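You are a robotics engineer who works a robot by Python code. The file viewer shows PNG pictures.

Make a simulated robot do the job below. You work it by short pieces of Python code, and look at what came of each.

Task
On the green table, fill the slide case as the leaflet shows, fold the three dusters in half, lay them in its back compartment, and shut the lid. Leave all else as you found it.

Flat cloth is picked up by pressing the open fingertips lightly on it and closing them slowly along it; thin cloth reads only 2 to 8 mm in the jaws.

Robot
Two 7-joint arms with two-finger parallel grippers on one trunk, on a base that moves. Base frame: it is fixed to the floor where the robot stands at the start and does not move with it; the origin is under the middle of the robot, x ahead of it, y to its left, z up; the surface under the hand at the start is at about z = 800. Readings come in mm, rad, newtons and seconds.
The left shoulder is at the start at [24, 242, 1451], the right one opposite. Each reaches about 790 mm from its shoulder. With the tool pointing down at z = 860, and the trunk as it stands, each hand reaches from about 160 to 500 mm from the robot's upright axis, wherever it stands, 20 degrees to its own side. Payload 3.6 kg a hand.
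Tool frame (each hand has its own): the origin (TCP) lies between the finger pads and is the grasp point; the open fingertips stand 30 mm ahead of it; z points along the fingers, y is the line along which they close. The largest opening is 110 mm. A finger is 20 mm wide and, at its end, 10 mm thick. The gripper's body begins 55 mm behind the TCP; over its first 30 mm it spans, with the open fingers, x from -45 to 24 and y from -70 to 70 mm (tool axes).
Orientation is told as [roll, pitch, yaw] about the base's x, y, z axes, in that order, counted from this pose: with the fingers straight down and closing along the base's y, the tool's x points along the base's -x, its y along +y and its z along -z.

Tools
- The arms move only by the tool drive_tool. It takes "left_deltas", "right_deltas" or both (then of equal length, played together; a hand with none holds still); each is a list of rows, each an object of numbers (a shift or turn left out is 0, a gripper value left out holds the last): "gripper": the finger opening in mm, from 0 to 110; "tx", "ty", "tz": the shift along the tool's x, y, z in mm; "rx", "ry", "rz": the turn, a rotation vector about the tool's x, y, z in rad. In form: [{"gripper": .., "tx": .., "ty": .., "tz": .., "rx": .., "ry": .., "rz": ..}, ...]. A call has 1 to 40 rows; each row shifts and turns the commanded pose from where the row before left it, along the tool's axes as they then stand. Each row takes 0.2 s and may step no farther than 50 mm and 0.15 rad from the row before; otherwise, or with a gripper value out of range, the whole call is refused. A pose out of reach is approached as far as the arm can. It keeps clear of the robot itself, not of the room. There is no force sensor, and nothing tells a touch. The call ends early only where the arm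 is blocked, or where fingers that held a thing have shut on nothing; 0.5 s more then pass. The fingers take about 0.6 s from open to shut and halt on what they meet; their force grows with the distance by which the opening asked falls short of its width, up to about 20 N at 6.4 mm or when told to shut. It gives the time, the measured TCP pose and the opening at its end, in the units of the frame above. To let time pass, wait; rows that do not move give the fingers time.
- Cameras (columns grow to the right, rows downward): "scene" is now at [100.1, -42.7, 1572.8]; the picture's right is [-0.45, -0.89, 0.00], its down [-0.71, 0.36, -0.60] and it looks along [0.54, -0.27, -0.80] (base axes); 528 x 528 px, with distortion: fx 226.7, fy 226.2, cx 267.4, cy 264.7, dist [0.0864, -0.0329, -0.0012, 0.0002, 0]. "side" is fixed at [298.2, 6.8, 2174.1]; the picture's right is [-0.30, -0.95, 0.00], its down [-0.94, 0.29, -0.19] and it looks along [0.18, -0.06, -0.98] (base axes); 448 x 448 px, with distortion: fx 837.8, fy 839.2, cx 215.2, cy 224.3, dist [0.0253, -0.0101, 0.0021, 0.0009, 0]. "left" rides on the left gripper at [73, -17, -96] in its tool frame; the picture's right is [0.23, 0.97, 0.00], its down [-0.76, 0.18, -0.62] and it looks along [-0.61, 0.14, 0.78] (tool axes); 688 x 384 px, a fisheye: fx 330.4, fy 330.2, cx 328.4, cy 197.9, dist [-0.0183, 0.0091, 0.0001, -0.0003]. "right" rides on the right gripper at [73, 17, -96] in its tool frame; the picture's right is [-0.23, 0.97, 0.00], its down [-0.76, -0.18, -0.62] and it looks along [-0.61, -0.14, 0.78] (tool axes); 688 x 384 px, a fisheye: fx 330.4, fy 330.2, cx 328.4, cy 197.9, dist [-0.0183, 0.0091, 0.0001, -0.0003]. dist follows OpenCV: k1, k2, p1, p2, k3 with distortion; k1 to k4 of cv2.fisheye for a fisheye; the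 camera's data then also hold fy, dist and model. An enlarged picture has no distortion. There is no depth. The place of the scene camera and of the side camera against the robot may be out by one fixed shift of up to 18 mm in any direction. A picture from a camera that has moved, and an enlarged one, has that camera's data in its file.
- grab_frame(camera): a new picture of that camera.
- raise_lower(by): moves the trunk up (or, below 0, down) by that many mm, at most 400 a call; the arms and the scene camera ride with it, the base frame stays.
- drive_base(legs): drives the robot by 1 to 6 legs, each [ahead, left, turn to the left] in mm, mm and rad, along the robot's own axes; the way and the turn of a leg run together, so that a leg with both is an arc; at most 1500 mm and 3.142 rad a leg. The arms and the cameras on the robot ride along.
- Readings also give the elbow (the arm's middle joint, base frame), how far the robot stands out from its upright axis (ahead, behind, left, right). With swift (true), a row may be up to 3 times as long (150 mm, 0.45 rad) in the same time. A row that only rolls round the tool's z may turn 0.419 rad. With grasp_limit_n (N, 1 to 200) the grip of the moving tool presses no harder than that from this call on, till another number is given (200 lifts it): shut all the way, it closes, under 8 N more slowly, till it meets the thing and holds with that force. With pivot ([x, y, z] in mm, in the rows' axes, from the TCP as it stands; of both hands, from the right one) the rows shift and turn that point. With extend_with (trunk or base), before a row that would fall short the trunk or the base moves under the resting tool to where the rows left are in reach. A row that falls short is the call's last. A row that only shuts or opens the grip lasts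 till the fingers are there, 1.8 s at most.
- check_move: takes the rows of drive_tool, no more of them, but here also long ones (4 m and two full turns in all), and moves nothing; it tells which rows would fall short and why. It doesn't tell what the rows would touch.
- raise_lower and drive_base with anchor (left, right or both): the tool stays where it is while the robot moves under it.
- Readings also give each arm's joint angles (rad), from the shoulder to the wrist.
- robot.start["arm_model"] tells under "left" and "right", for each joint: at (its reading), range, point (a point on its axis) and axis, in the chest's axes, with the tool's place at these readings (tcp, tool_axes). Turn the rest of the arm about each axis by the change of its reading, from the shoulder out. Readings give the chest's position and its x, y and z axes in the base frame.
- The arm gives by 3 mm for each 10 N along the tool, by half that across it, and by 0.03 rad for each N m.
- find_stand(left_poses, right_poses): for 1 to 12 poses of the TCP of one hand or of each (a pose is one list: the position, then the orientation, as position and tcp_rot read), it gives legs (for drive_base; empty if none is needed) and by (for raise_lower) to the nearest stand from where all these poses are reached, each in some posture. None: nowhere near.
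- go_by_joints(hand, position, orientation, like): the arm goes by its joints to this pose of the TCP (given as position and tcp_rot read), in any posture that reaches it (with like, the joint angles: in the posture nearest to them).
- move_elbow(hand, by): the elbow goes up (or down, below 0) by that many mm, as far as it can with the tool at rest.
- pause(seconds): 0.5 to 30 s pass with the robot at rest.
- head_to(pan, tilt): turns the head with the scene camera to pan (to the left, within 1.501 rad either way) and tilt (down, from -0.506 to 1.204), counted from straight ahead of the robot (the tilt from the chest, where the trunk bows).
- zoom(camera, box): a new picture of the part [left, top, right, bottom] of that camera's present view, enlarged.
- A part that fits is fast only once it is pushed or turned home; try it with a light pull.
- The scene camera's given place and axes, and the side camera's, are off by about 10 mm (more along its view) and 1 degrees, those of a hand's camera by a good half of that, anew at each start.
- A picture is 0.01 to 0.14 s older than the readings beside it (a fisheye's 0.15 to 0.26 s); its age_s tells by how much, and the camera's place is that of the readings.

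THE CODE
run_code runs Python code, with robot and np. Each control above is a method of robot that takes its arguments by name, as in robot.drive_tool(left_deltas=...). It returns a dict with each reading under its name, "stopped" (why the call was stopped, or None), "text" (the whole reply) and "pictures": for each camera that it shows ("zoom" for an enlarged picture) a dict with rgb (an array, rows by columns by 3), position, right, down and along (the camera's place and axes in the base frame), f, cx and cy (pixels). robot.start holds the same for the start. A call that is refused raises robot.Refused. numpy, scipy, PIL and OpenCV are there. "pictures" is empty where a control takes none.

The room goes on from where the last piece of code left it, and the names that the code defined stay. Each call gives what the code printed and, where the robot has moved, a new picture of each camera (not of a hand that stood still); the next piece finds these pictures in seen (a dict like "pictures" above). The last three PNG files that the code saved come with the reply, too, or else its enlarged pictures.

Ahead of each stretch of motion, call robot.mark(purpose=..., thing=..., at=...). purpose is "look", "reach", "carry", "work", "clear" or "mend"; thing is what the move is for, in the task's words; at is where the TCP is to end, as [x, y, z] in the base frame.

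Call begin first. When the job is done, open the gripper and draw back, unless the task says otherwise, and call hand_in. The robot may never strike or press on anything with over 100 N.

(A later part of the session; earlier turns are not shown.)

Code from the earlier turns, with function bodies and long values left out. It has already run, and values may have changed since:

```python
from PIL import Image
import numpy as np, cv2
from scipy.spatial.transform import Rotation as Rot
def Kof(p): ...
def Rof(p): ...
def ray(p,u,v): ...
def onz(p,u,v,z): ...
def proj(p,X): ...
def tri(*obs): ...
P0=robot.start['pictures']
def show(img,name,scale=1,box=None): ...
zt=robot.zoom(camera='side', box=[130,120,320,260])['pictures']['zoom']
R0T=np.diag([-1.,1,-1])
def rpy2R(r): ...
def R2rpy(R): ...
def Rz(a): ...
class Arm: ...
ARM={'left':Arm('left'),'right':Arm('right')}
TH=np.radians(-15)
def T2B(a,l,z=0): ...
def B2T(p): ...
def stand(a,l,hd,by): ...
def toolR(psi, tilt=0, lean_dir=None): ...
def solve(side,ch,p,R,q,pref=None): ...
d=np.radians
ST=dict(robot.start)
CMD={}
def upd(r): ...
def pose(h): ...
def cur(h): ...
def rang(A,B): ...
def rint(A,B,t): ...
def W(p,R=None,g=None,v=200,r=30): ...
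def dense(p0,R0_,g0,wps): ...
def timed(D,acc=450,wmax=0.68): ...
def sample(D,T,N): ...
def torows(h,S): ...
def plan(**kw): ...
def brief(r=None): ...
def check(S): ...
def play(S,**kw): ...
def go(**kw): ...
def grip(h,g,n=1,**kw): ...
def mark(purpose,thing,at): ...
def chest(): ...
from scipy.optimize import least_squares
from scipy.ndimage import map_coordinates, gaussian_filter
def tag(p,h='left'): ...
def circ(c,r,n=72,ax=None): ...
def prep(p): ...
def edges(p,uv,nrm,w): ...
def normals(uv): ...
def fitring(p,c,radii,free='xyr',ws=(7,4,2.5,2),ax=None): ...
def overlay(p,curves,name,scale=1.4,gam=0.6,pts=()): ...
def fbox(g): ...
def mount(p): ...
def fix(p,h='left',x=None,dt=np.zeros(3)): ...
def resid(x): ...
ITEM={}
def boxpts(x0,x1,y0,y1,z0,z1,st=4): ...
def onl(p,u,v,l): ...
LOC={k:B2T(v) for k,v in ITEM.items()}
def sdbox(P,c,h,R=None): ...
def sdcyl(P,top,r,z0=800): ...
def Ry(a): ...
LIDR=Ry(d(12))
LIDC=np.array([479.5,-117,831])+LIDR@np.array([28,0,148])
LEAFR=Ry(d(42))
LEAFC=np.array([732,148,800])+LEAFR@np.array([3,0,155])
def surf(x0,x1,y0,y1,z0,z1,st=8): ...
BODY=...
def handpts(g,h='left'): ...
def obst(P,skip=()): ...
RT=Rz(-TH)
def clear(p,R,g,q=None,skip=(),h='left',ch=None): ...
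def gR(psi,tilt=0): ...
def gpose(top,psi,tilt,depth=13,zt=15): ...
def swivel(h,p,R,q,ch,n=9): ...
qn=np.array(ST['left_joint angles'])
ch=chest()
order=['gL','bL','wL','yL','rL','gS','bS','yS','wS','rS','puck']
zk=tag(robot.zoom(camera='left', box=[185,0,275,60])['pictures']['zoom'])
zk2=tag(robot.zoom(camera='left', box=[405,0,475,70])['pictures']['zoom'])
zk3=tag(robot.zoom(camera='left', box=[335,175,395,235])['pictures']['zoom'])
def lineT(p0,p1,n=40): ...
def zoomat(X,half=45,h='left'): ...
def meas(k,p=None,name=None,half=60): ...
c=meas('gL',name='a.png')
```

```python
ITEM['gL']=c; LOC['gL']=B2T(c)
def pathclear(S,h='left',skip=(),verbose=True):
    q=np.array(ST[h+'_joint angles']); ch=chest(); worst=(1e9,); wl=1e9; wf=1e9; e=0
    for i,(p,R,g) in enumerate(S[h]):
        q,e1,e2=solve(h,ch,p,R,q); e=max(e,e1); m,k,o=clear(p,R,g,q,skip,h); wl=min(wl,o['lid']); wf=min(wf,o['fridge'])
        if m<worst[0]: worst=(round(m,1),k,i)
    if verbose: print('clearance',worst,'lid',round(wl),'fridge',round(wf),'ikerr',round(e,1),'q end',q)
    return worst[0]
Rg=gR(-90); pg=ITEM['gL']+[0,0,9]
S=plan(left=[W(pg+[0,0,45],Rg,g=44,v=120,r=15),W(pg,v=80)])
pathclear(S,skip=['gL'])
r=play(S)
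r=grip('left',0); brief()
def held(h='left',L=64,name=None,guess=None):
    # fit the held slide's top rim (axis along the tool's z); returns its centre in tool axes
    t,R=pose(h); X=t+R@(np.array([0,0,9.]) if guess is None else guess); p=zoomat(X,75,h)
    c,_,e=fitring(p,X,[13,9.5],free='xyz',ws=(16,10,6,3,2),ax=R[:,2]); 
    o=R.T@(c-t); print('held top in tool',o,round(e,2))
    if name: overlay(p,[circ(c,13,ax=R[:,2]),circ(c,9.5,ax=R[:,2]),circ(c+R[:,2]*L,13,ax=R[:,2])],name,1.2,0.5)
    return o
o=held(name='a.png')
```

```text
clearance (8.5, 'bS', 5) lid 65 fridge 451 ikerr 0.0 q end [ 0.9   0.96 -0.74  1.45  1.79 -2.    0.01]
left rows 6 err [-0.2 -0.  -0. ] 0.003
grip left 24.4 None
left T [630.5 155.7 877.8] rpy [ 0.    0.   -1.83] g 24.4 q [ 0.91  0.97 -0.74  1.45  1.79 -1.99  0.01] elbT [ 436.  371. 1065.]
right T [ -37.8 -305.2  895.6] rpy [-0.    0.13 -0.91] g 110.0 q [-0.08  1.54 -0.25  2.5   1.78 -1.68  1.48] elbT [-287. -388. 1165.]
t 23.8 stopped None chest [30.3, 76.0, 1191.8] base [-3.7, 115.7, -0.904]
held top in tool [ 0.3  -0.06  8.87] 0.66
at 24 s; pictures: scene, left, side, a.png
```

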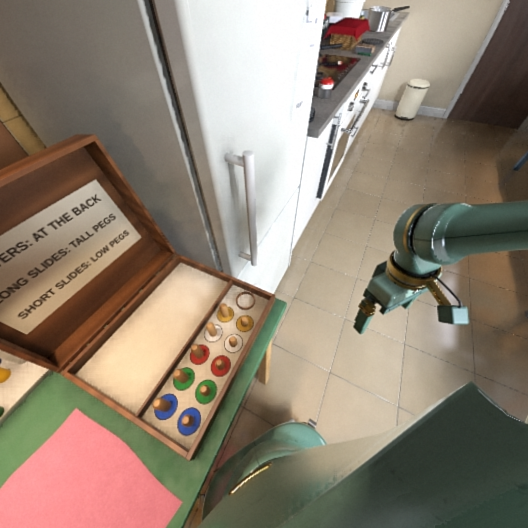

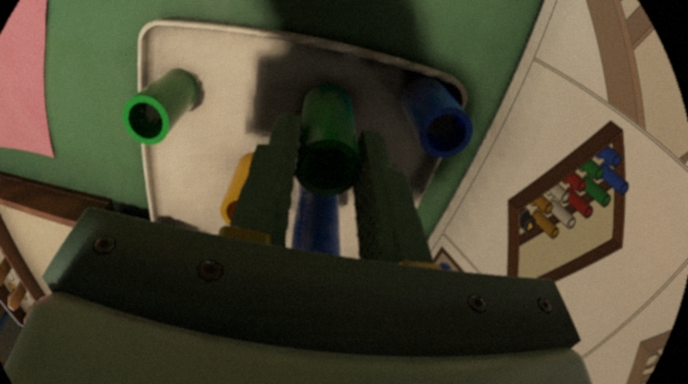

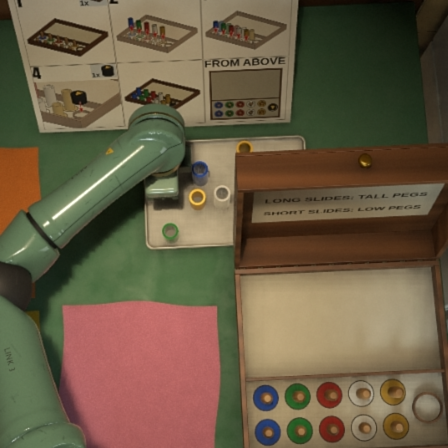

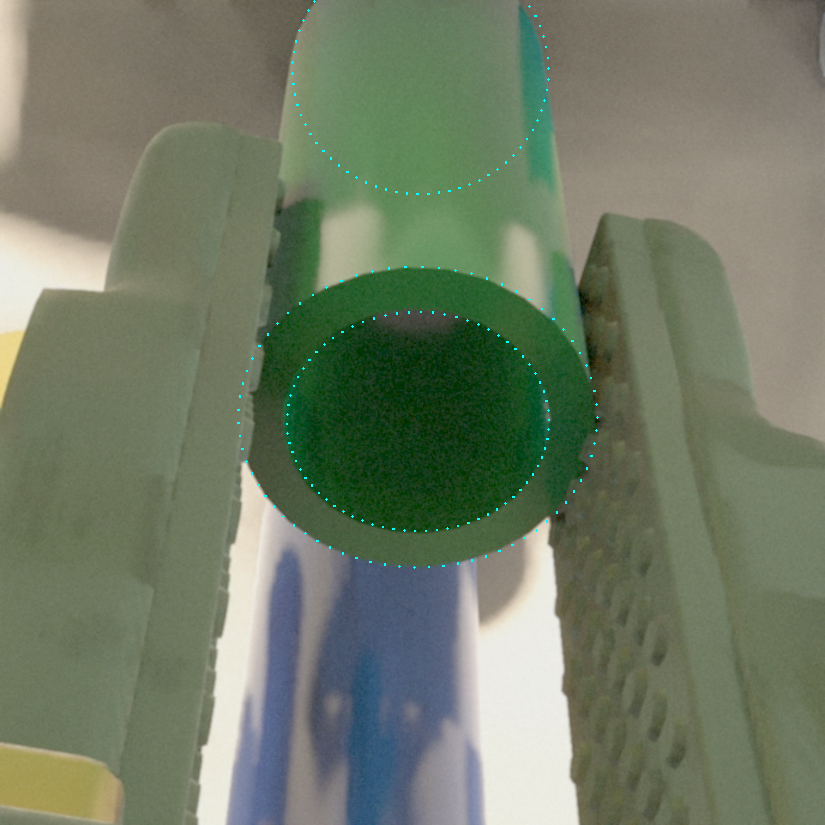

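```python
del LOC['gL']
mark('carry','long green slide',T2B(275,-42,881))
p0,_=cur('left')
S=plan(left=[W(p0+[0,0,70],v=150,r=35),W(T2B(400,150,960),v=240,r=80),W(T2B(308,-35,955),v=220)])
pathclear(S); check(S)
r=play(S); brief()
zq=fix(tag(robot.zoom(camera='left', box=[130,0,430,260])['pictures']['zoom']))
show(zq['rgb'],'a.png',1.5)
```

```text
clearance (33.5, 'bS', 0) lid 60 fridge 263 ikerr 0.0 q end [ 1.28  0.49 -1.28  2.17  2.15 -2.33  1.52]
13 rows: every row is in reach
left rows 13 err [-0.1 -0.3  0.4] 0.002
left T [307.9 -35.3 955.4] rpy [ 0.    0.   -1.83] g 24.4 q [ 1.29  0.5  -1.29  2.17  2.15 -2.32  1.51] elbT [ 457.  204. 1079.]
right T [ -38.  -305.2  895.6] rpy [-0.    0.13 -0.91] g 110.0 q [-0.08  1.53 -0.25  2.5   1.78 -1.68  1.48] elbT [-287. -388. 1165.]
t 26.9 stopped None chest [30.0, 76.2, 1192.0] base [-3.7, 115.7, -0.904]
at 27 s; pictures: scene, left, side, a.png
```

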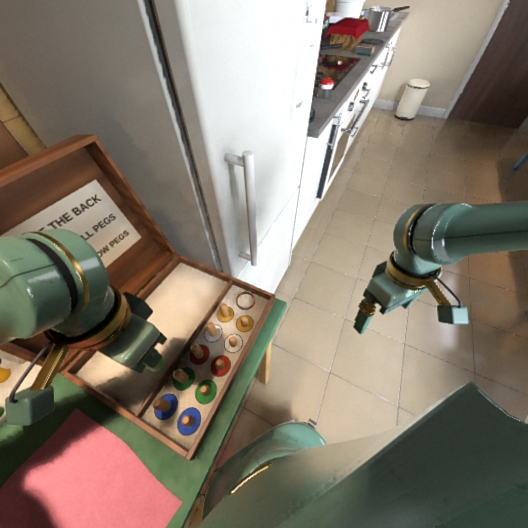

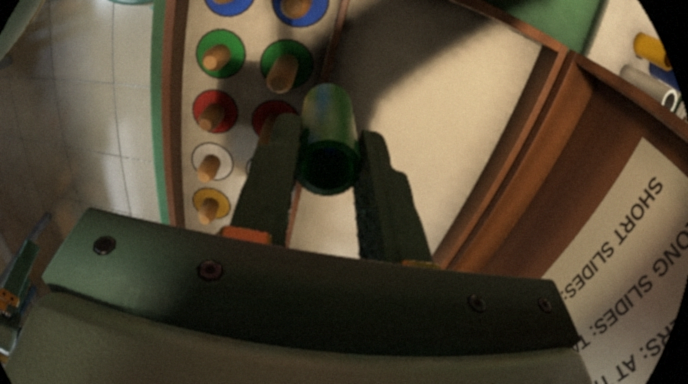

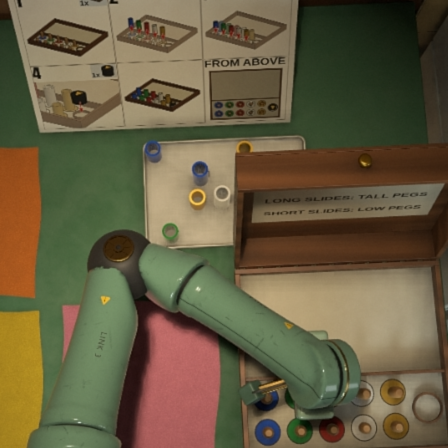

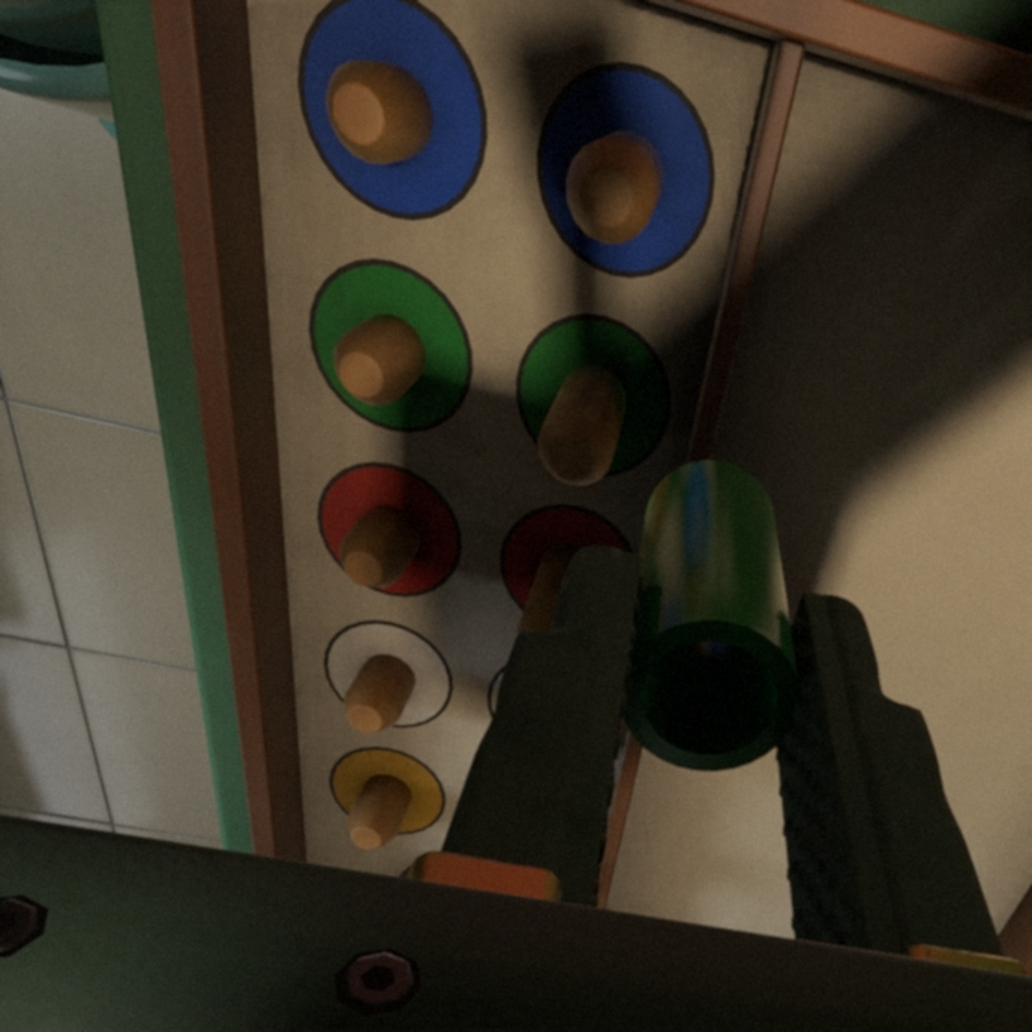

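```python
def fitdisc(p,c,r,free='xyr',ws=(6,4,3)):
    im=prep(p).sum(2); c=np.array(c,float); x=np.r_[c[:2],r]
    for w in ws:
        uv=proj(p,circ(np.r_[x[:2],c[2]],x[2])); n=normals(uv); s=np.arange(-w-2.5,w+2.51,0.25); X=uv[:,None]+n[:,None]*s[None,:,None]
        I=map_coordinates(im,[X[...,1],X[...,0]],order=1,mode='nearest'); D=(I[:,:-20]+I[:,20:])/2-I[:,10:-10]; D=np.minimum(D,2*(np.minimum(I[:,:-20],I[:,20:])-I[:,10:-10])+1.0)
        j=D.argmax(1); g=np.clip(D[np.arange(len(j)),j]/1.0,0,1)*((uv>3).all(1)&(uv<im.shape[0]-4).all(1)); e=uv+n*s[10:-10][j][:,None]
        sol=least_squares(lambda x:((proj(p,circ(np.r_[x[:2],c[2]],x[2]))-e)*n).sum(1)*g,x,loss='cauchy',f_scale=0.7); x=sol.x
    return np.r_[x[:2],c[2]],x[2],float(np.median(np.abs(sol.fun)))
px={'bS':(392,106),'gS':(390,345),'rS':(389,529),'wS':(388,674),'yS':(387,790),'bL':(625,169),'gL':(593,394),'rL':(568,570)}
DS={}
for k,(u,v) in px.items():
    DS[k]=fitdisc(zq,onz(zq,u/1.5,v/1.5,808),20.5); print(k,B2T(DS[k][0]),round(DS[k][1],2),round(DS[k][2],2))
cv=[circ(c,r) for c,r,e in DS.values()]
for k,(u,v) in {'bS':(356,113),'gS':(359,374),'wS':(365,718),'yS':(367,838),'gL':(572,460),'bL':(608,200)}.items():
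    o_,d_=ray(zq,u/1.5,v/1.5); c=DS[k][0]; s_=(c[:2]-o_[:2])@d_[:2]/(d_[:2]@d_[:2]); X=o_+s_*d_; print(k,'tip',B2T(X),np.linalg.norm(X[:2]-c[:2]).round(2))
for k in DS: cv+=[circ(DS[k][0],8,36),circ(DS[k][0]+[0,0,27 if k[1]=='S' else 47],5,24)]
overlay(zq,cv,'a.png',1.6,0.5)
o=held(name='b.png')
```

```text
bS [225.12  11.61 808.  ] 19.72 0.03
gS [224.66 -38.54 808.  ] 19.52 0.25
rS [224.27 -88.78 808.  ] 19.45 0.2
wS [ 223.82 -139.41  808.  ] 19.92 0.23
yS [ 223.28 -189.99  808.  ] 19.66 0.01
bL [277.27  11.29 808.  ] 19.68 0.24
gL [276.92 -39.02 808.  ] 19.54 0.25
rL [276.48 -89.05 808.  ] 19.47 0.19
bS tip [225.05  11.83 833.67] 0.23
gS tip [224.35 -38.25 833.03] 0.43
wS tip [ 223.7  -139.37  832.24] 0.12
yS tip [ 223.58 -190.08  832.57] 0.31
gL tip [277.15 -39.07 854.74] 0.23
bL tip [277.63  11.03 855.07] 0.44
held top in tool [-0.18 -0.04  9.42] 0.41
at 27 s; pictures: a.png, b.png
```

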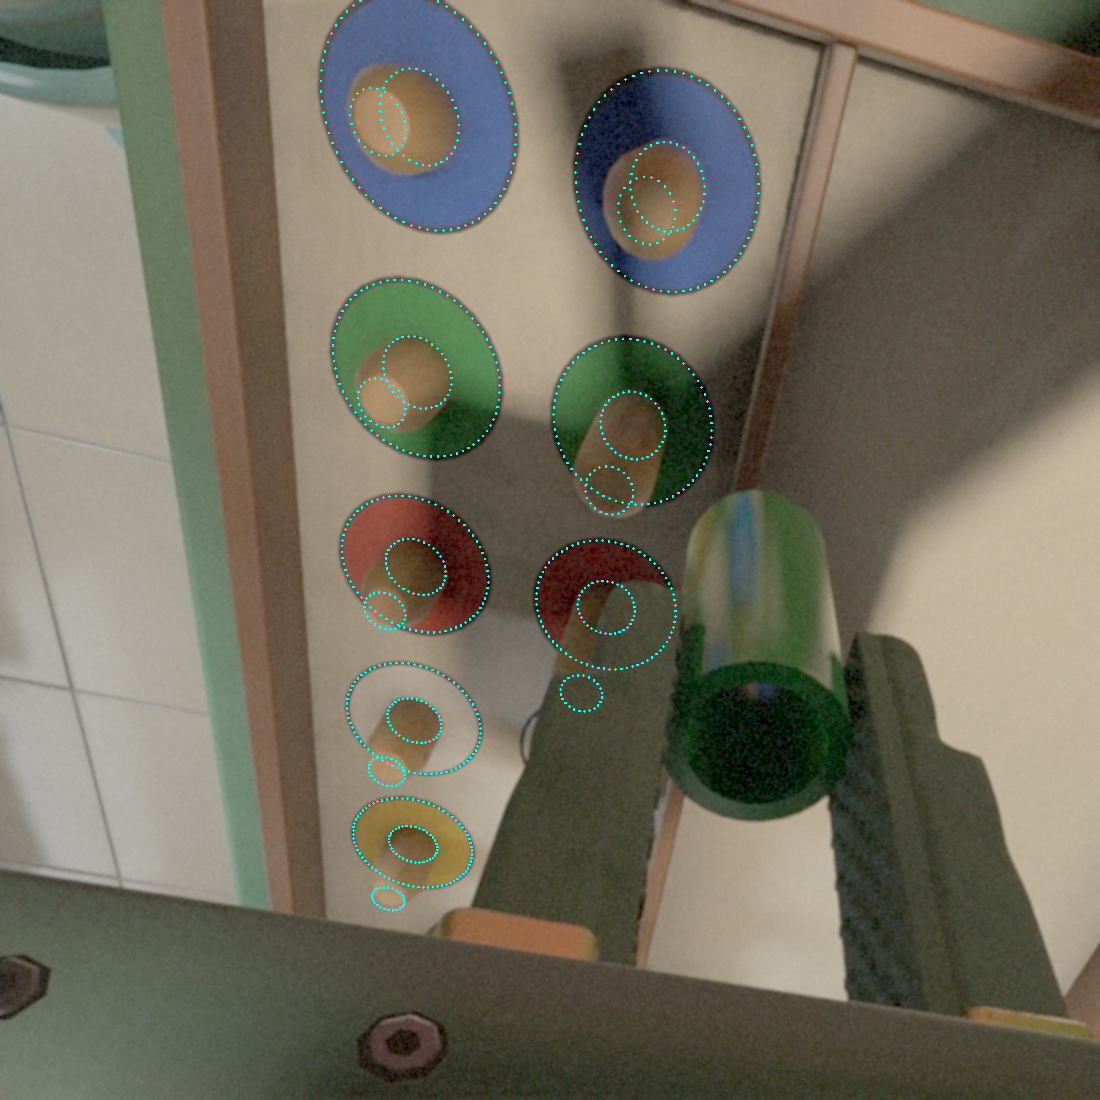

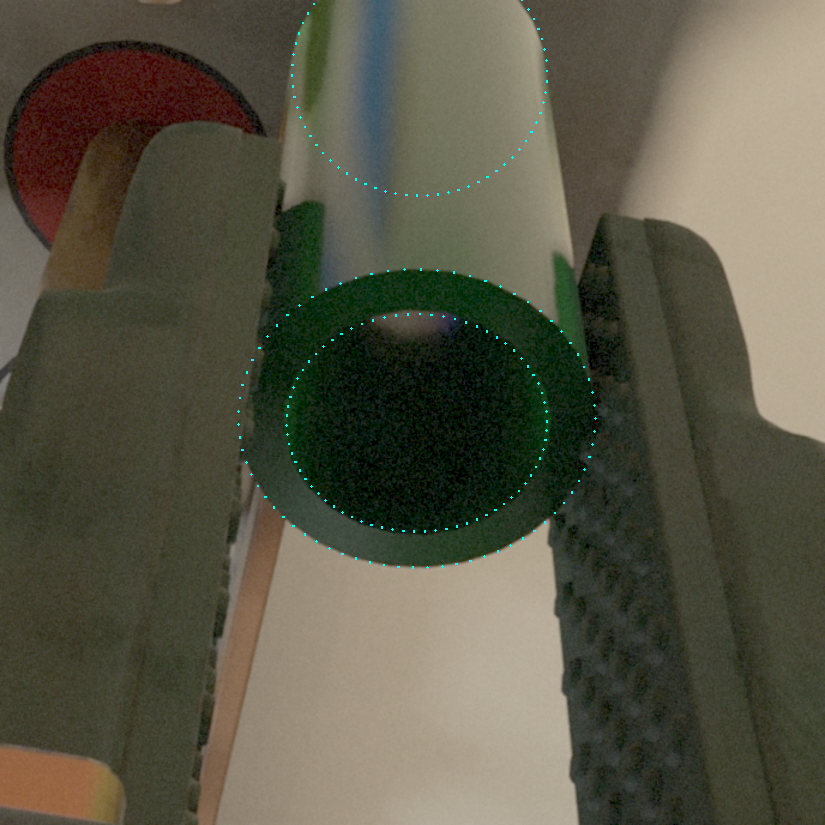

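```python
cols='bgrwy'
PEG={}
for i,c_ in enumerate(cols):
    PEG[c_+'L']=T2B(277.3-0.43*i,11.3-50.15*i,809); PEG[c_+'S']=T2B(225.2-0.43*i,11.7-50.15*i,809)
LEN={'L':64.3,'S':41.7}; PH={'L':47,'S':25}
def seat(k,o,R,peg=None,dz=0.7):
    peg=PEG[k] if peg is None else peg
    return peg+[0,0,LEN[k[1]]+dz]-R@o
o=np.array([0.1,0,9.1]); ps=seat('gL',o,Rg)
mark('carry','long green slide',ps)
S=plan(left=[W(ps+[0,0,62],Rg,v=100,r=6),W(ps+[0,0,36],v=45,r=0),W(ps,v=70)])
r=play(S); brief()
o2=held(name='a.png')
```

```text
left rows 8 err [-0.1 -0.5 -0.1] 0.003
left T [277.  -39.5 883. ] rpy [ 0.    0.   -1.83] g 24.4 q [ 1.08  0.43 -1.34  2.13  1.87 -2.28  1.47] elbT [ 426.  203. 1020.]
right T [ -38.  -305.5  895.7] rpy [-0.    0.13 -0.91] g 110.0 q [-0.08  1.54 -0.25  2.51  1.78 -1.68  1.48] elbT [-288. -388. 1166.]
t 29.0 stopped None chest [30.1, 75.9, 1191.7] base [-3.7, 115.7, -0.904]
held top in tool [ 0.14 -0.02  8.79] 0.67
at 29 s; pictures: scene, left, side, a.png
```

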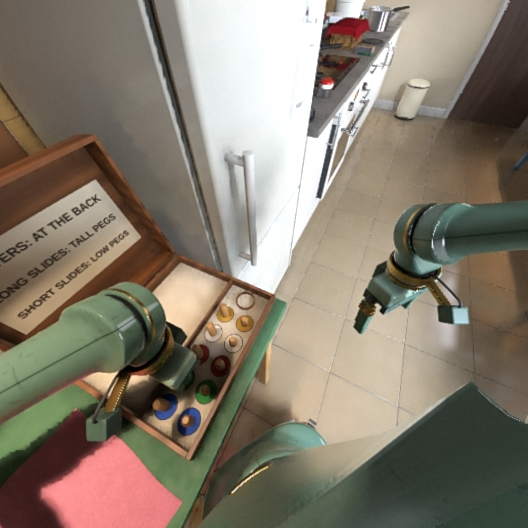

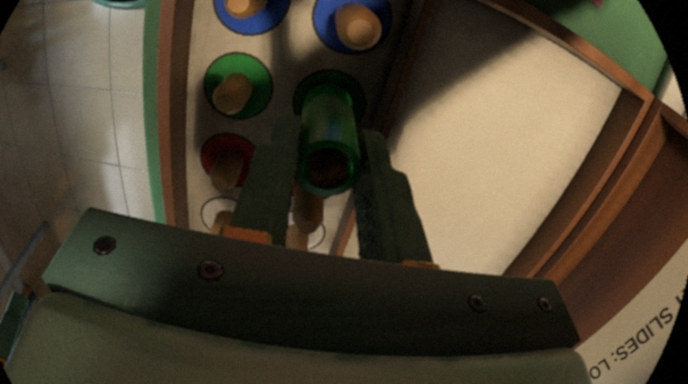

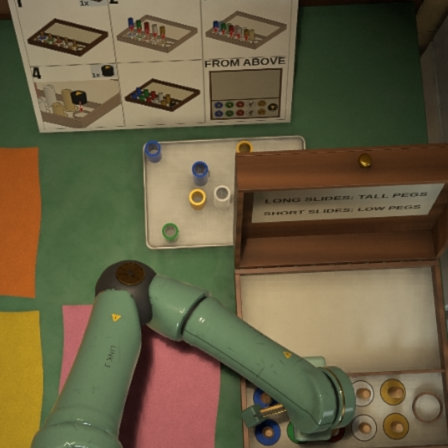

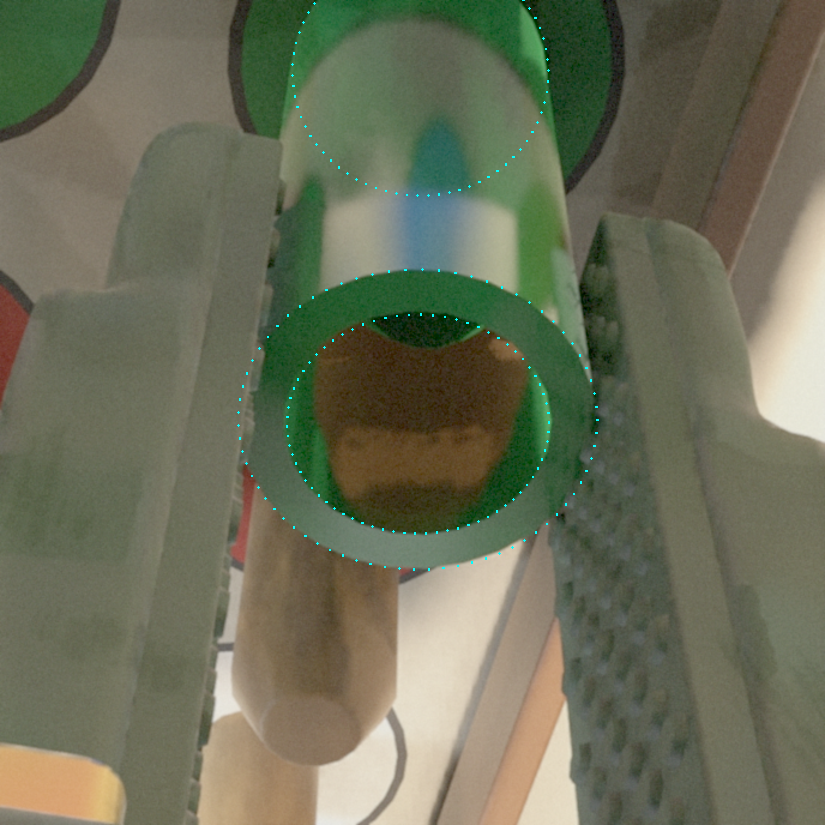

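```python
zq2=fix(tag(robot.zoom(camera='left', box=[170,0,410,240])['pictures']['zoom']))
for k in('gS','bS','bL','rS'):
    c,r_,e=fitdisc(zq2,PEG[k],19.6,ws=(12,6,4)); X,ee=tri((zq2,*proj(zq2,c)[0]),(zq,*proj(zq,DS[k][0])[0])); print(k,B2T(c),round(r_,2),round(e,2),'z from radius ratio',end=' ')
    h1=zq['position'][2]-808; h2=zq2['position'][2]-809; r1=DS[k][1]
    print(round((r1/h1*zq['position'][2]-r_/h2*zq2['position'][2])/(r1/h1-r_/h2),1),'tri',B2T(X),ee)
LOC['gL']=B2T(PEG['gL']+[0,0,64.3])
mark('clear','long green slide',ps+[0,0,50])
r=grip('left',40)
mark('reach','tray',T2B(612,189,835.5))
S=plan(left=[W(ps+[0,0,55],v=150,r=25),W(T2B(400,150,960),gR(-55),g=30,v=240,r=80),W(T2B(610,192,915),gR(0),g=30,v=240)])
pathclear(S,skip=['gL']); check(S)
r=play(S); brief()
zt1=fix(tag(robot.zoom(camera='left', box=[200,20,460,240])['pictures']['zoom']))
overlay(zt1,[lineT((530,187.5,812),(700,187.5,812)),lineT((530,190.5,812),(700,190.5,812))],'a.png',1.4,0.6,pts=[T2B(612,189,812)])
```

```text
gS [225.96 -38.51 809.  ] 19.55 0.23 z from radius ratio 812.3 tri [227.11 -36.06 815.75] [0.3, 0.3]
bS [226.34  11.12 809.  ] 19.61 0.03 z from radius ratio 808.3 tri [229.46  12.82 823.8 ] [0.2, 0.2]
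bL [277.95  10.84 809.  ] 19.68 0.25 z from radius ratio 811.4 tri [277.57  11.51 813.17] [0.2, 0.2]
rS [225.66 -88.19 809.  ] 19.56 0.25 z from radius ratio 814.3 tri [225.71 -86.81 811.43] [0.5, 0.5]
grip left 40.4 None
clearance (38.7, 'rim', 0) lid 61 fridge 263 ikerr 0.0 q end [ 1.07  1.21 -1.    1.63  1.94 -1.87  1.6 ]
16 rows: every row is in reach
left rows 16 err [-0.  -0.3  0.9] 0.008
left T [610.1 191.7 915.9] rpy [ 0.01  0.01 -0.26] g 30.4 q [ 1.08  1.2  -1.02  1.63  1.95 -1.87  1.61] elbT [ 433.  419. 1122.]
right T [ -38.  -305.3  895.8] rpy [-0.    0.13 -0.91] g 110.0 q [-0.08  1.53 -0.24  2.5   1.78 -1.69  1.48] elbT [-288. -387. 1164.]
t 33.1 stopped None chest [30.0, 76.4, 1192.4] base [-3.7, 115.7, -0.904]
at 33 s; pictures: scene, left, side, a.png
```

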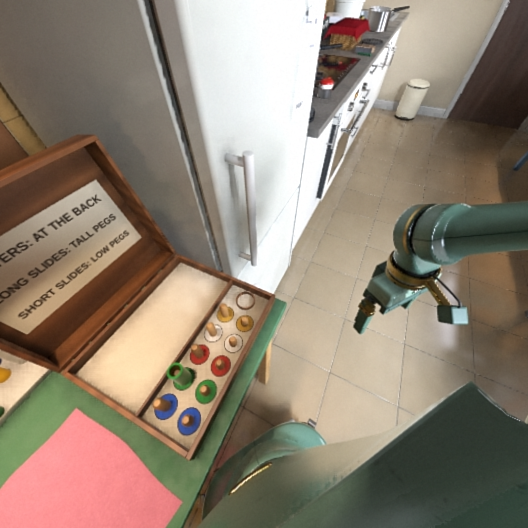

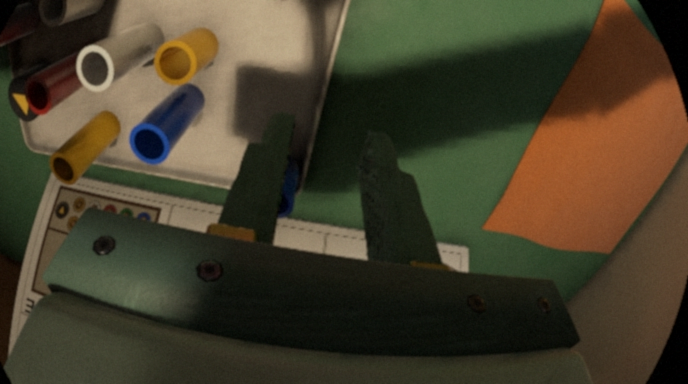

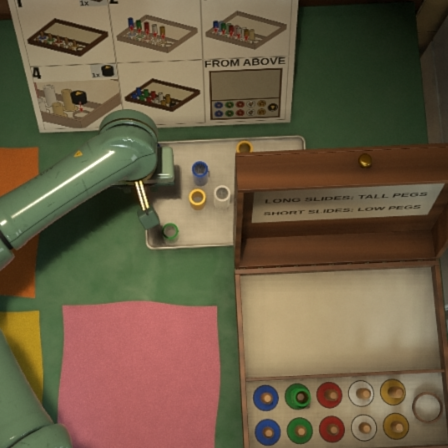

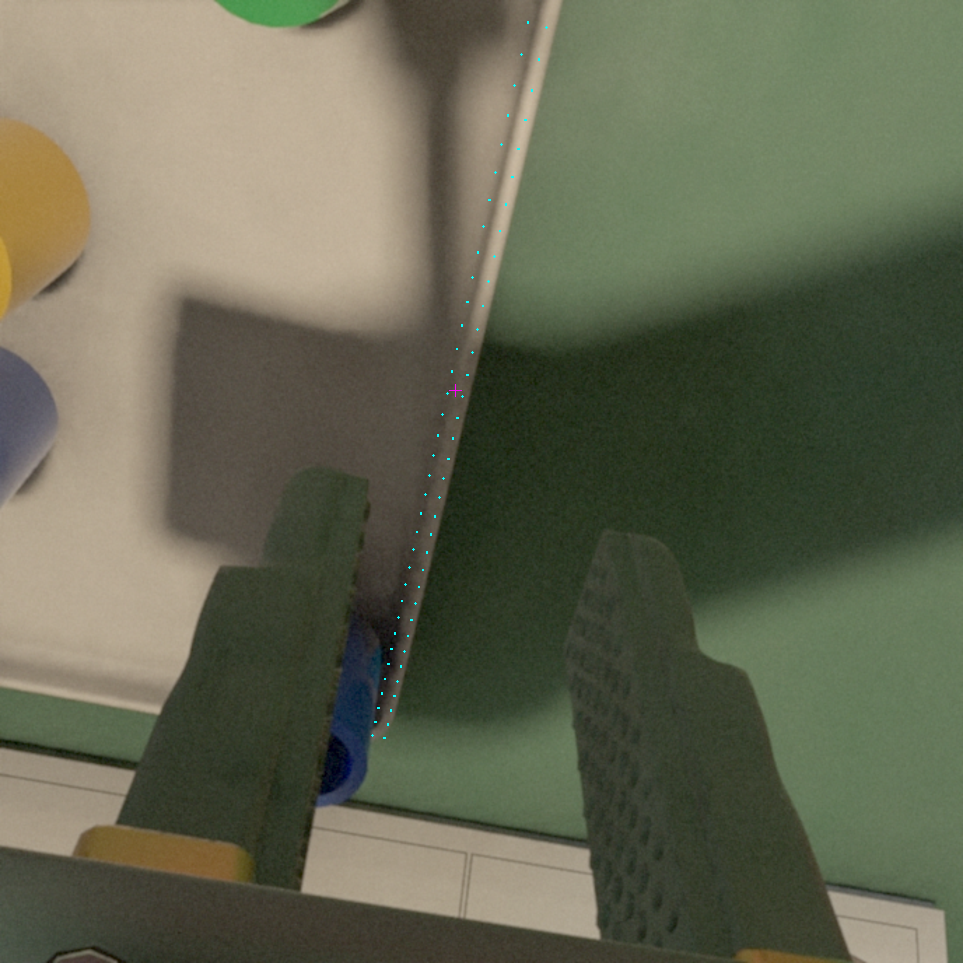

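```python
pl=fix(tag(dict(seen['left'])))
for n,(u,v) in dict(orBR=(484,229),orR1=(540,120),orR2=(604,2)).items(): print(n,B2T(onz(pl,u,v,801)))
for k in('yS','bL','wL'): meas(k,half=50)
TRAY0=T2B(612,190.5,836)
mark('reach','tray',TRAY0)
S=plan(left=[W(TRAY0+[0,0,25],gR(0),g=24,v=120,r=10),W(TRAY0,v=60)]); pathclear(S)
r=play(S); r=grip('left',0); 
zb=fix(tag(robot.zoom(camera='left', box=[200,0,460,240])['pictures']['zoom'])); show(zb['rgb'],'a.png')
mark('work','tray',T2B(612,360,836))
r=go(left=[W(T2B(612,194.5,836),v=15)]); brief()
za=fix(tag(robot.zoom(camera='left', box=[200,0,460,240])['pictures']['zoom'])); show(za['rgb'],'b.png')
for k in('yS','bL'): meas(k,half=50)
```

```text
orBR [708.39 369.87 801.  ]
orR1 [589.18 361.5  801.  ]
orR2 [473.92 374.51 801.  ]
yS at z fixed [598.68 104.33 845.65] 0.75 free [598.52 104.53 846.13] 0.81 shift [0.74 0.96 0.  ]
bL at z fixed [638.8   98.18 868.23] 0.51 free [638.37  98.57 868.91] 0.57 shift [0.67 0.88 0.  ]
wL at z fixed [597.34  65.04 868.23] 0.55 free [596.86  66.07 869.57] 0.36 shift [0.71 0.9  0.  ]
clearance (2.0, 'table', 4) lid 84 fridge 476 ikerr 0.0 q end [ 0.94  1.12 -1.03  1.51  1.76 -1.65  1.46]
left rows 5 err [-0.9  0.9  0.7] 0.003
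grip left 2.6 None
left rows 2 err [-1.  -1.8  1. ] 0.005
left T [611.5 192.5 837. ] rpy [-0.01  0.   -0.26] g 2.6 q [ 0.93  1.14 -1.03  1.52  1.77 -1.64  1.46] elbT [ 429.  410. 1092.]
right T [ -38.1 -305.7  895.6] rpy [-0.    0.13 -0.91] g 110.0 q [-0.08  1.53 -0.24  2.5   1.78 -1.69  1.48] elbT [-288. -387. 1164.]
t 35.9 stopped None chest [29.9, 76.0, 1192.4] base [-3.7, 115.7, -0.904]
yS at z fixed [598.29 102.59 845.65] 0.17 free [598.11 102.71 845.85] 0.15 shift [ 0.35 -0.78  0.  ]
bL at z fixed [638.13  96.37 868.23] 0.11 free [637.46  97.06 868.74] 0.08 shift [-0.   -0.92  0.  ]
at 36 s; pictures: scene, left, side, a.png, b.png
```

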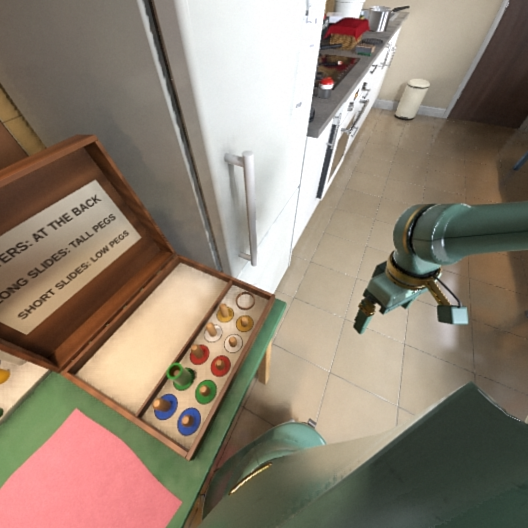

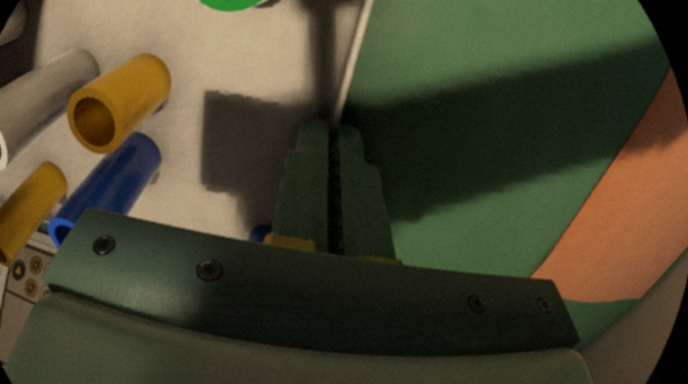

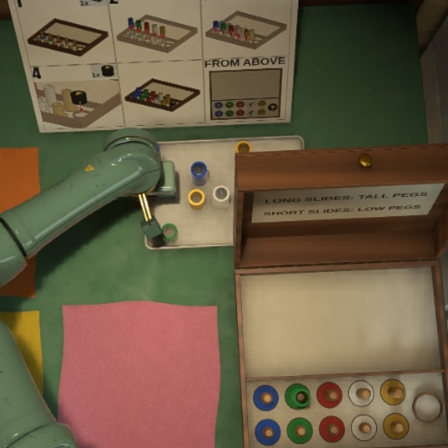

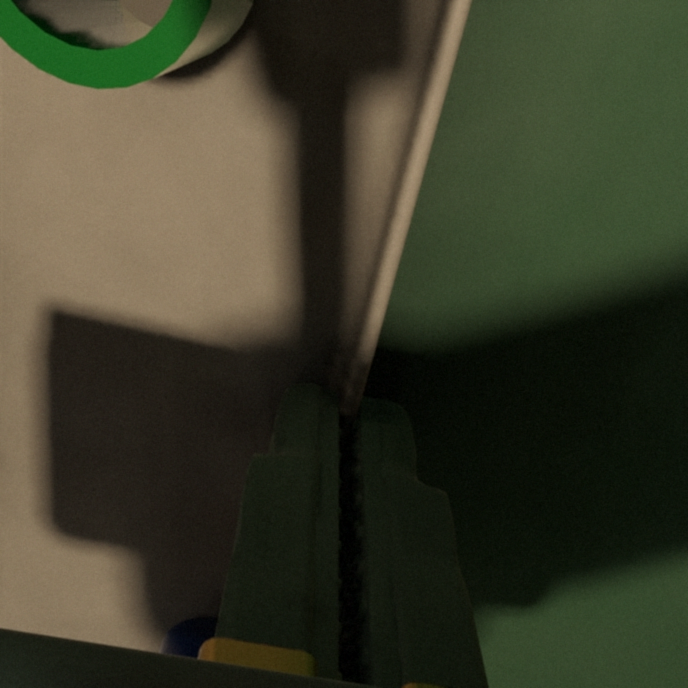

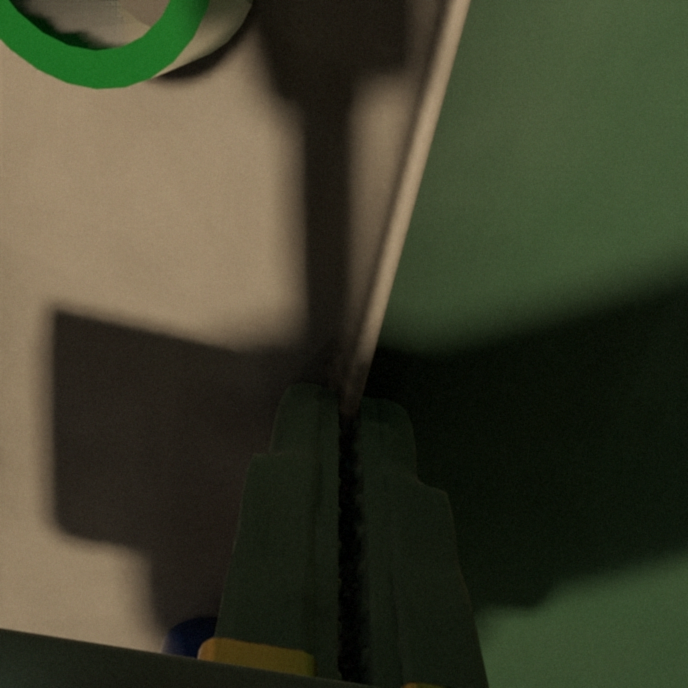

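```python
zs3=robot.zoom(camera='side', box=[70,80,270,280])['pictures']['zoom']
zt2=robot.zoom(camera='side', box=[130,120,320,260])['pictures']['zoom']
def shift(A,B,box):
    a_=cv2.cvtColor(A['rgb'],cv2.COLOR_RGB2GRAY).astype('float32')[box[1]:box[3],box[0]:box[2]]; b_=cv2.cvtColor(B['rgb'],cv2.COLOR_RGB2GRAY).astype('float32')[box[1]:box[3],box[0]:box[2]]
    w=np.eye(2,3,dtype='float32'); cc,w=cv2.findTransformECC(a_,b_,w,cv2.MOTION_TRANSLATION,(3,200,1e-6)); return w[:,2],round(cc,3)
print('tray corner',shift(zt,zt2,(385,88,425,122)),'yS/wL',shift(zt,zt2,(135,210,240,275)),'lid',shift(zt,zt2,(270,200,420,310)),'leaflet',shift(zt,zt2,(200,10,350,60)), 'mm/px',1370/zt['f'])
Image.fromarray(np.hstack([zt['rgb'],zt2['rgb']])).resize((1600,800)).save('a.png')
```

```text
tray corner (array([-2.59, -0.07], dtype=float32), 0.997) yS/wL (array([-2.4 ,  0.33], dtype=float32), 0.946) lid (array([ 0.12, -0.05], dtype=float32), 0.989) leaflet (array([-0.02, -0.02], dtype=float32), 0.995) mm/px 0.6932847527959112
at 36 s; pictures: a.png
```

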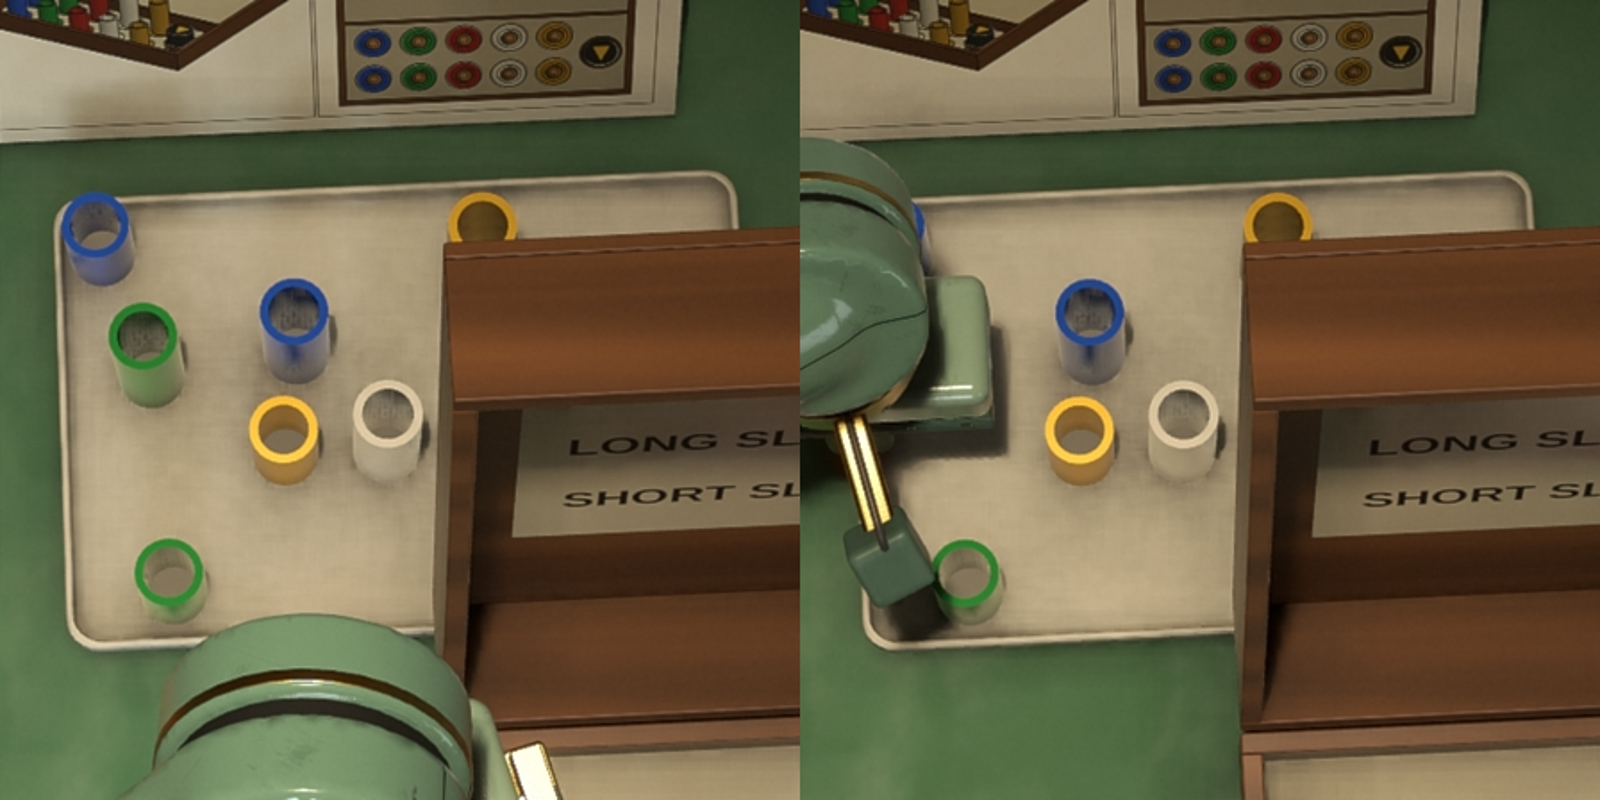

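```python
mark('work','tray',T2B(612,355,836))
r=go(left=[W(T2B(612,355,836),v=60)]); brief()
zt3=robot.zoom(camera='side', box=[30,110,250,280])['pictures']['zoom']
```

```text
left rows 14 err [0.2 0.1 1. ] 0.003
left T [612.1 355.1 837. ] rpy [-0.    0.   -0.26] g 2.6 q [ 0.7   1.49 -1.01  1.49  1.9  -1.31  1.  ] elbT [ 386.  487. 1155.]
right T [ -37.9 -305.4  895.7] rpy [-0.    0.13 -0.91] g 110.0 q [-0.08  1.53 -0.24  2.5   1.78 -1.69  1.48] elbT [-288. -387. 1164.]
t 39.2 stopped None chest [30.1, 76.2, 1192.4] base [-3.7, 115.7, -0.904]
at 39 s; pictures: scene, left, side, 111_zoom.png
```

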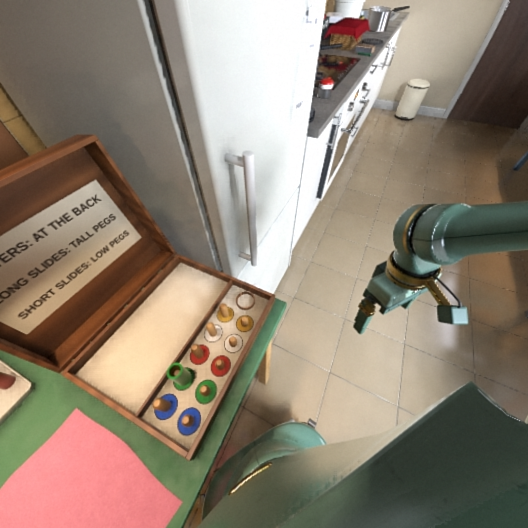

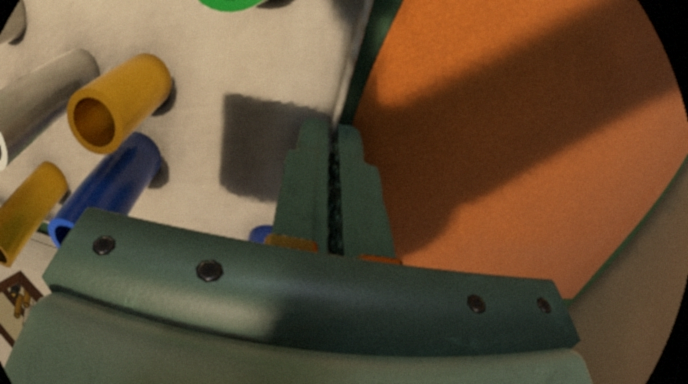

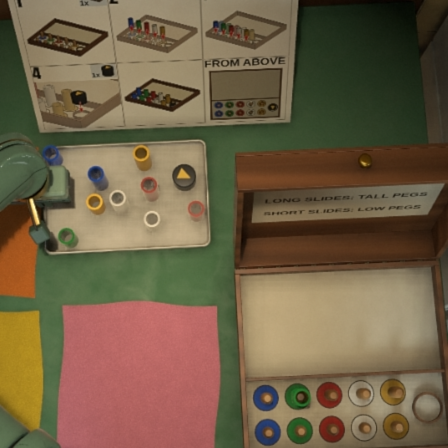

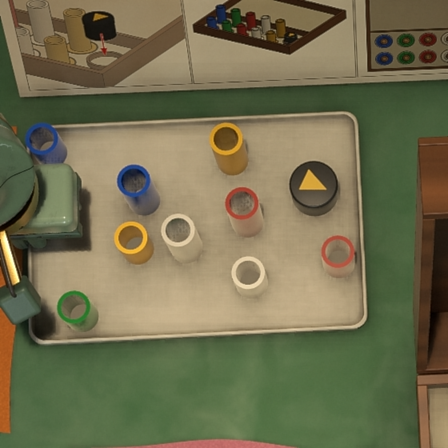

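```python
spx={'bS':(43,139),'bL':(134,181),'yS':(132,240),'wL':(179,230),'gS':(74,308),'yL':(227,140),'rL':(242,203),'wS':(248,274),'rS':(338,255),'puck':(313,184)}
for k,(u,v) in spx.items():
    zv=ITEM[k][2]; n=B2T(onz(zt3,u,v,zv))+[6,4.2,0]; print(k,n,n-LOC[k])
    LOC[k]=n if k in('wS','rS','puck') else LOC[k]+[0,164.5,0]
    ITEM[k]=T2B(*LOC[k])
for k in PEG: PEG[k]=PEG[k]+T2B(0.6,0,0)
def gtarget(k,R,depth=21): return ITEM[k]-[0,0,depth]-R[:,2]*30
def gridoff(keys,name=None):
    p=fix(tag(robot.zoom(camera='left', box=[130,0,450,280])['pictures']['zoom'])); im=prep(p).sum(2); x=np.zeros(2)
    for w in(9,5,3):
        E=[]
        for k in keys:
            uv=proj(p,circ(PEG[k]+np.r_[x,0],19.6)); n=normals(uv); s=np.arange(-w-2.5,w+2.51,0.25); X=uv[:,None]+n[:,None]*s[None,:,None]
            I=map_coordinates(im,[X[...,1],X[...,0]],order=1,mode='nearest'); D=np.minimum((I[:,:-20]+I[:,20:])/2-I[:,10:-10],2*(np.minimum(I[:,:-20],I[:,20:])-I[:,10:-10])+0.5)
            j=D.argmax(1); g=np.clip(D[np.arange(len(j)),j]-0.4,0,1)*((uv>3).all(1)&(uv<im.shape[0]-4).all(1)); E.append((k,uv+n*s[10:-10][j][:,None],n,g))
        sol=least_squares(lambda x:np.concatenate([((proj(p,circ(PEG[k]+np.r_[x,0],19.6))-e)*n).sum(1)*g for k,e,n,g in E]),x,loss='cauchy',f_scale=1.0); x=sol.x
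    G=np.concatenate([g for *_,g in E]); print('grid offset',B2T(np.r_[x,0]),'n',int((G>0.5).sum()),'res',np.median(np.abs(sol.fun[G>0.5])).round(2))
    if name: overlay(p,[circ(PEG[k]+np.r_[x,0],19.6,48) for k in keys],name,1.2,0.5)
    return np.r_[x,0]
mark('clear','tray',T2B(612,355,900))
r=grip('left',20)
Rg=gR(-90); pg=gtarget('bL',Rg,19)
mark('reach','long blue slide',pg)
S=plan(left=[W(T2B(612,352,905),g=24,v=150,r=25),W(pg+[0,0,50],Rg,g=40,v=200)]); pathclear(S)
r=play(S); brief()
c=meas('bL',name='a.png')
```

```text
bS [681.7  340.52 845.65] [ -0.98 168.78   0.  ]
bL [637.62 264.73 868.23] [ -0.52 167.44   0.  ]
yS [595.17 270.17 845.65] [ -2.77 166.79   0.  ]
wL [596.45 230.11 868.23] [ -0.17 165.97   0.  ]
gS [542.1  316.87 845.65] [ -3.12 166.97   0.  ]
yL [667.91 190.56 868.23] [ -0.03 167.06   0.  ]
rL [616.07 180.13 868.23] [  0.88 166.65  -0.  ]
wS [563.53 178.62 845.6 ] [ -1.47 166.62  -0.  ]
rS [575.82 106.63 845.65] [ -1.64 166.24   0.  ]
puck [637.35 124.66 836.  ] [  1.35 168.66   0.  ]
grip left 19.6 None
clearance (15.6, 'table', 0) lid 169 fridge 558 ikerr 0.0 q end [ 0.93  1.3  -0.82  1.53  1.98 -1.88 -0.17]
left rows 15 err [0.3 0.4 1.8] 0.007
left T [638.3 262.2 931. ] rpy [ 0.    0.01 -1.83] g 40.6 q [ 0.91  1.3  -0.79  1.53  1.98 -1.9  -0.16] elbT [ 415.  448. 1130.]
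right T [ -38.  -305.2  895.8] rpy [-0.    0.13 -0.91] g 110.0 q [-0.08  1.53 -0.24  2.5   1.78 -1.69  1.48] elbT [-288. -387. 1164.]
t 43.5 stopped None chest [30.0, 76.5, 1192.4] base [-3.7, 115.7, -0.904]
bL at z fixed [637.53 263.57 868.23] 0.64 free [637.59 263.31 867.64] 0.45 shift [-0.61  1.78  0.  ]
at 44 s; pictures: scene, left, side, a.png
```

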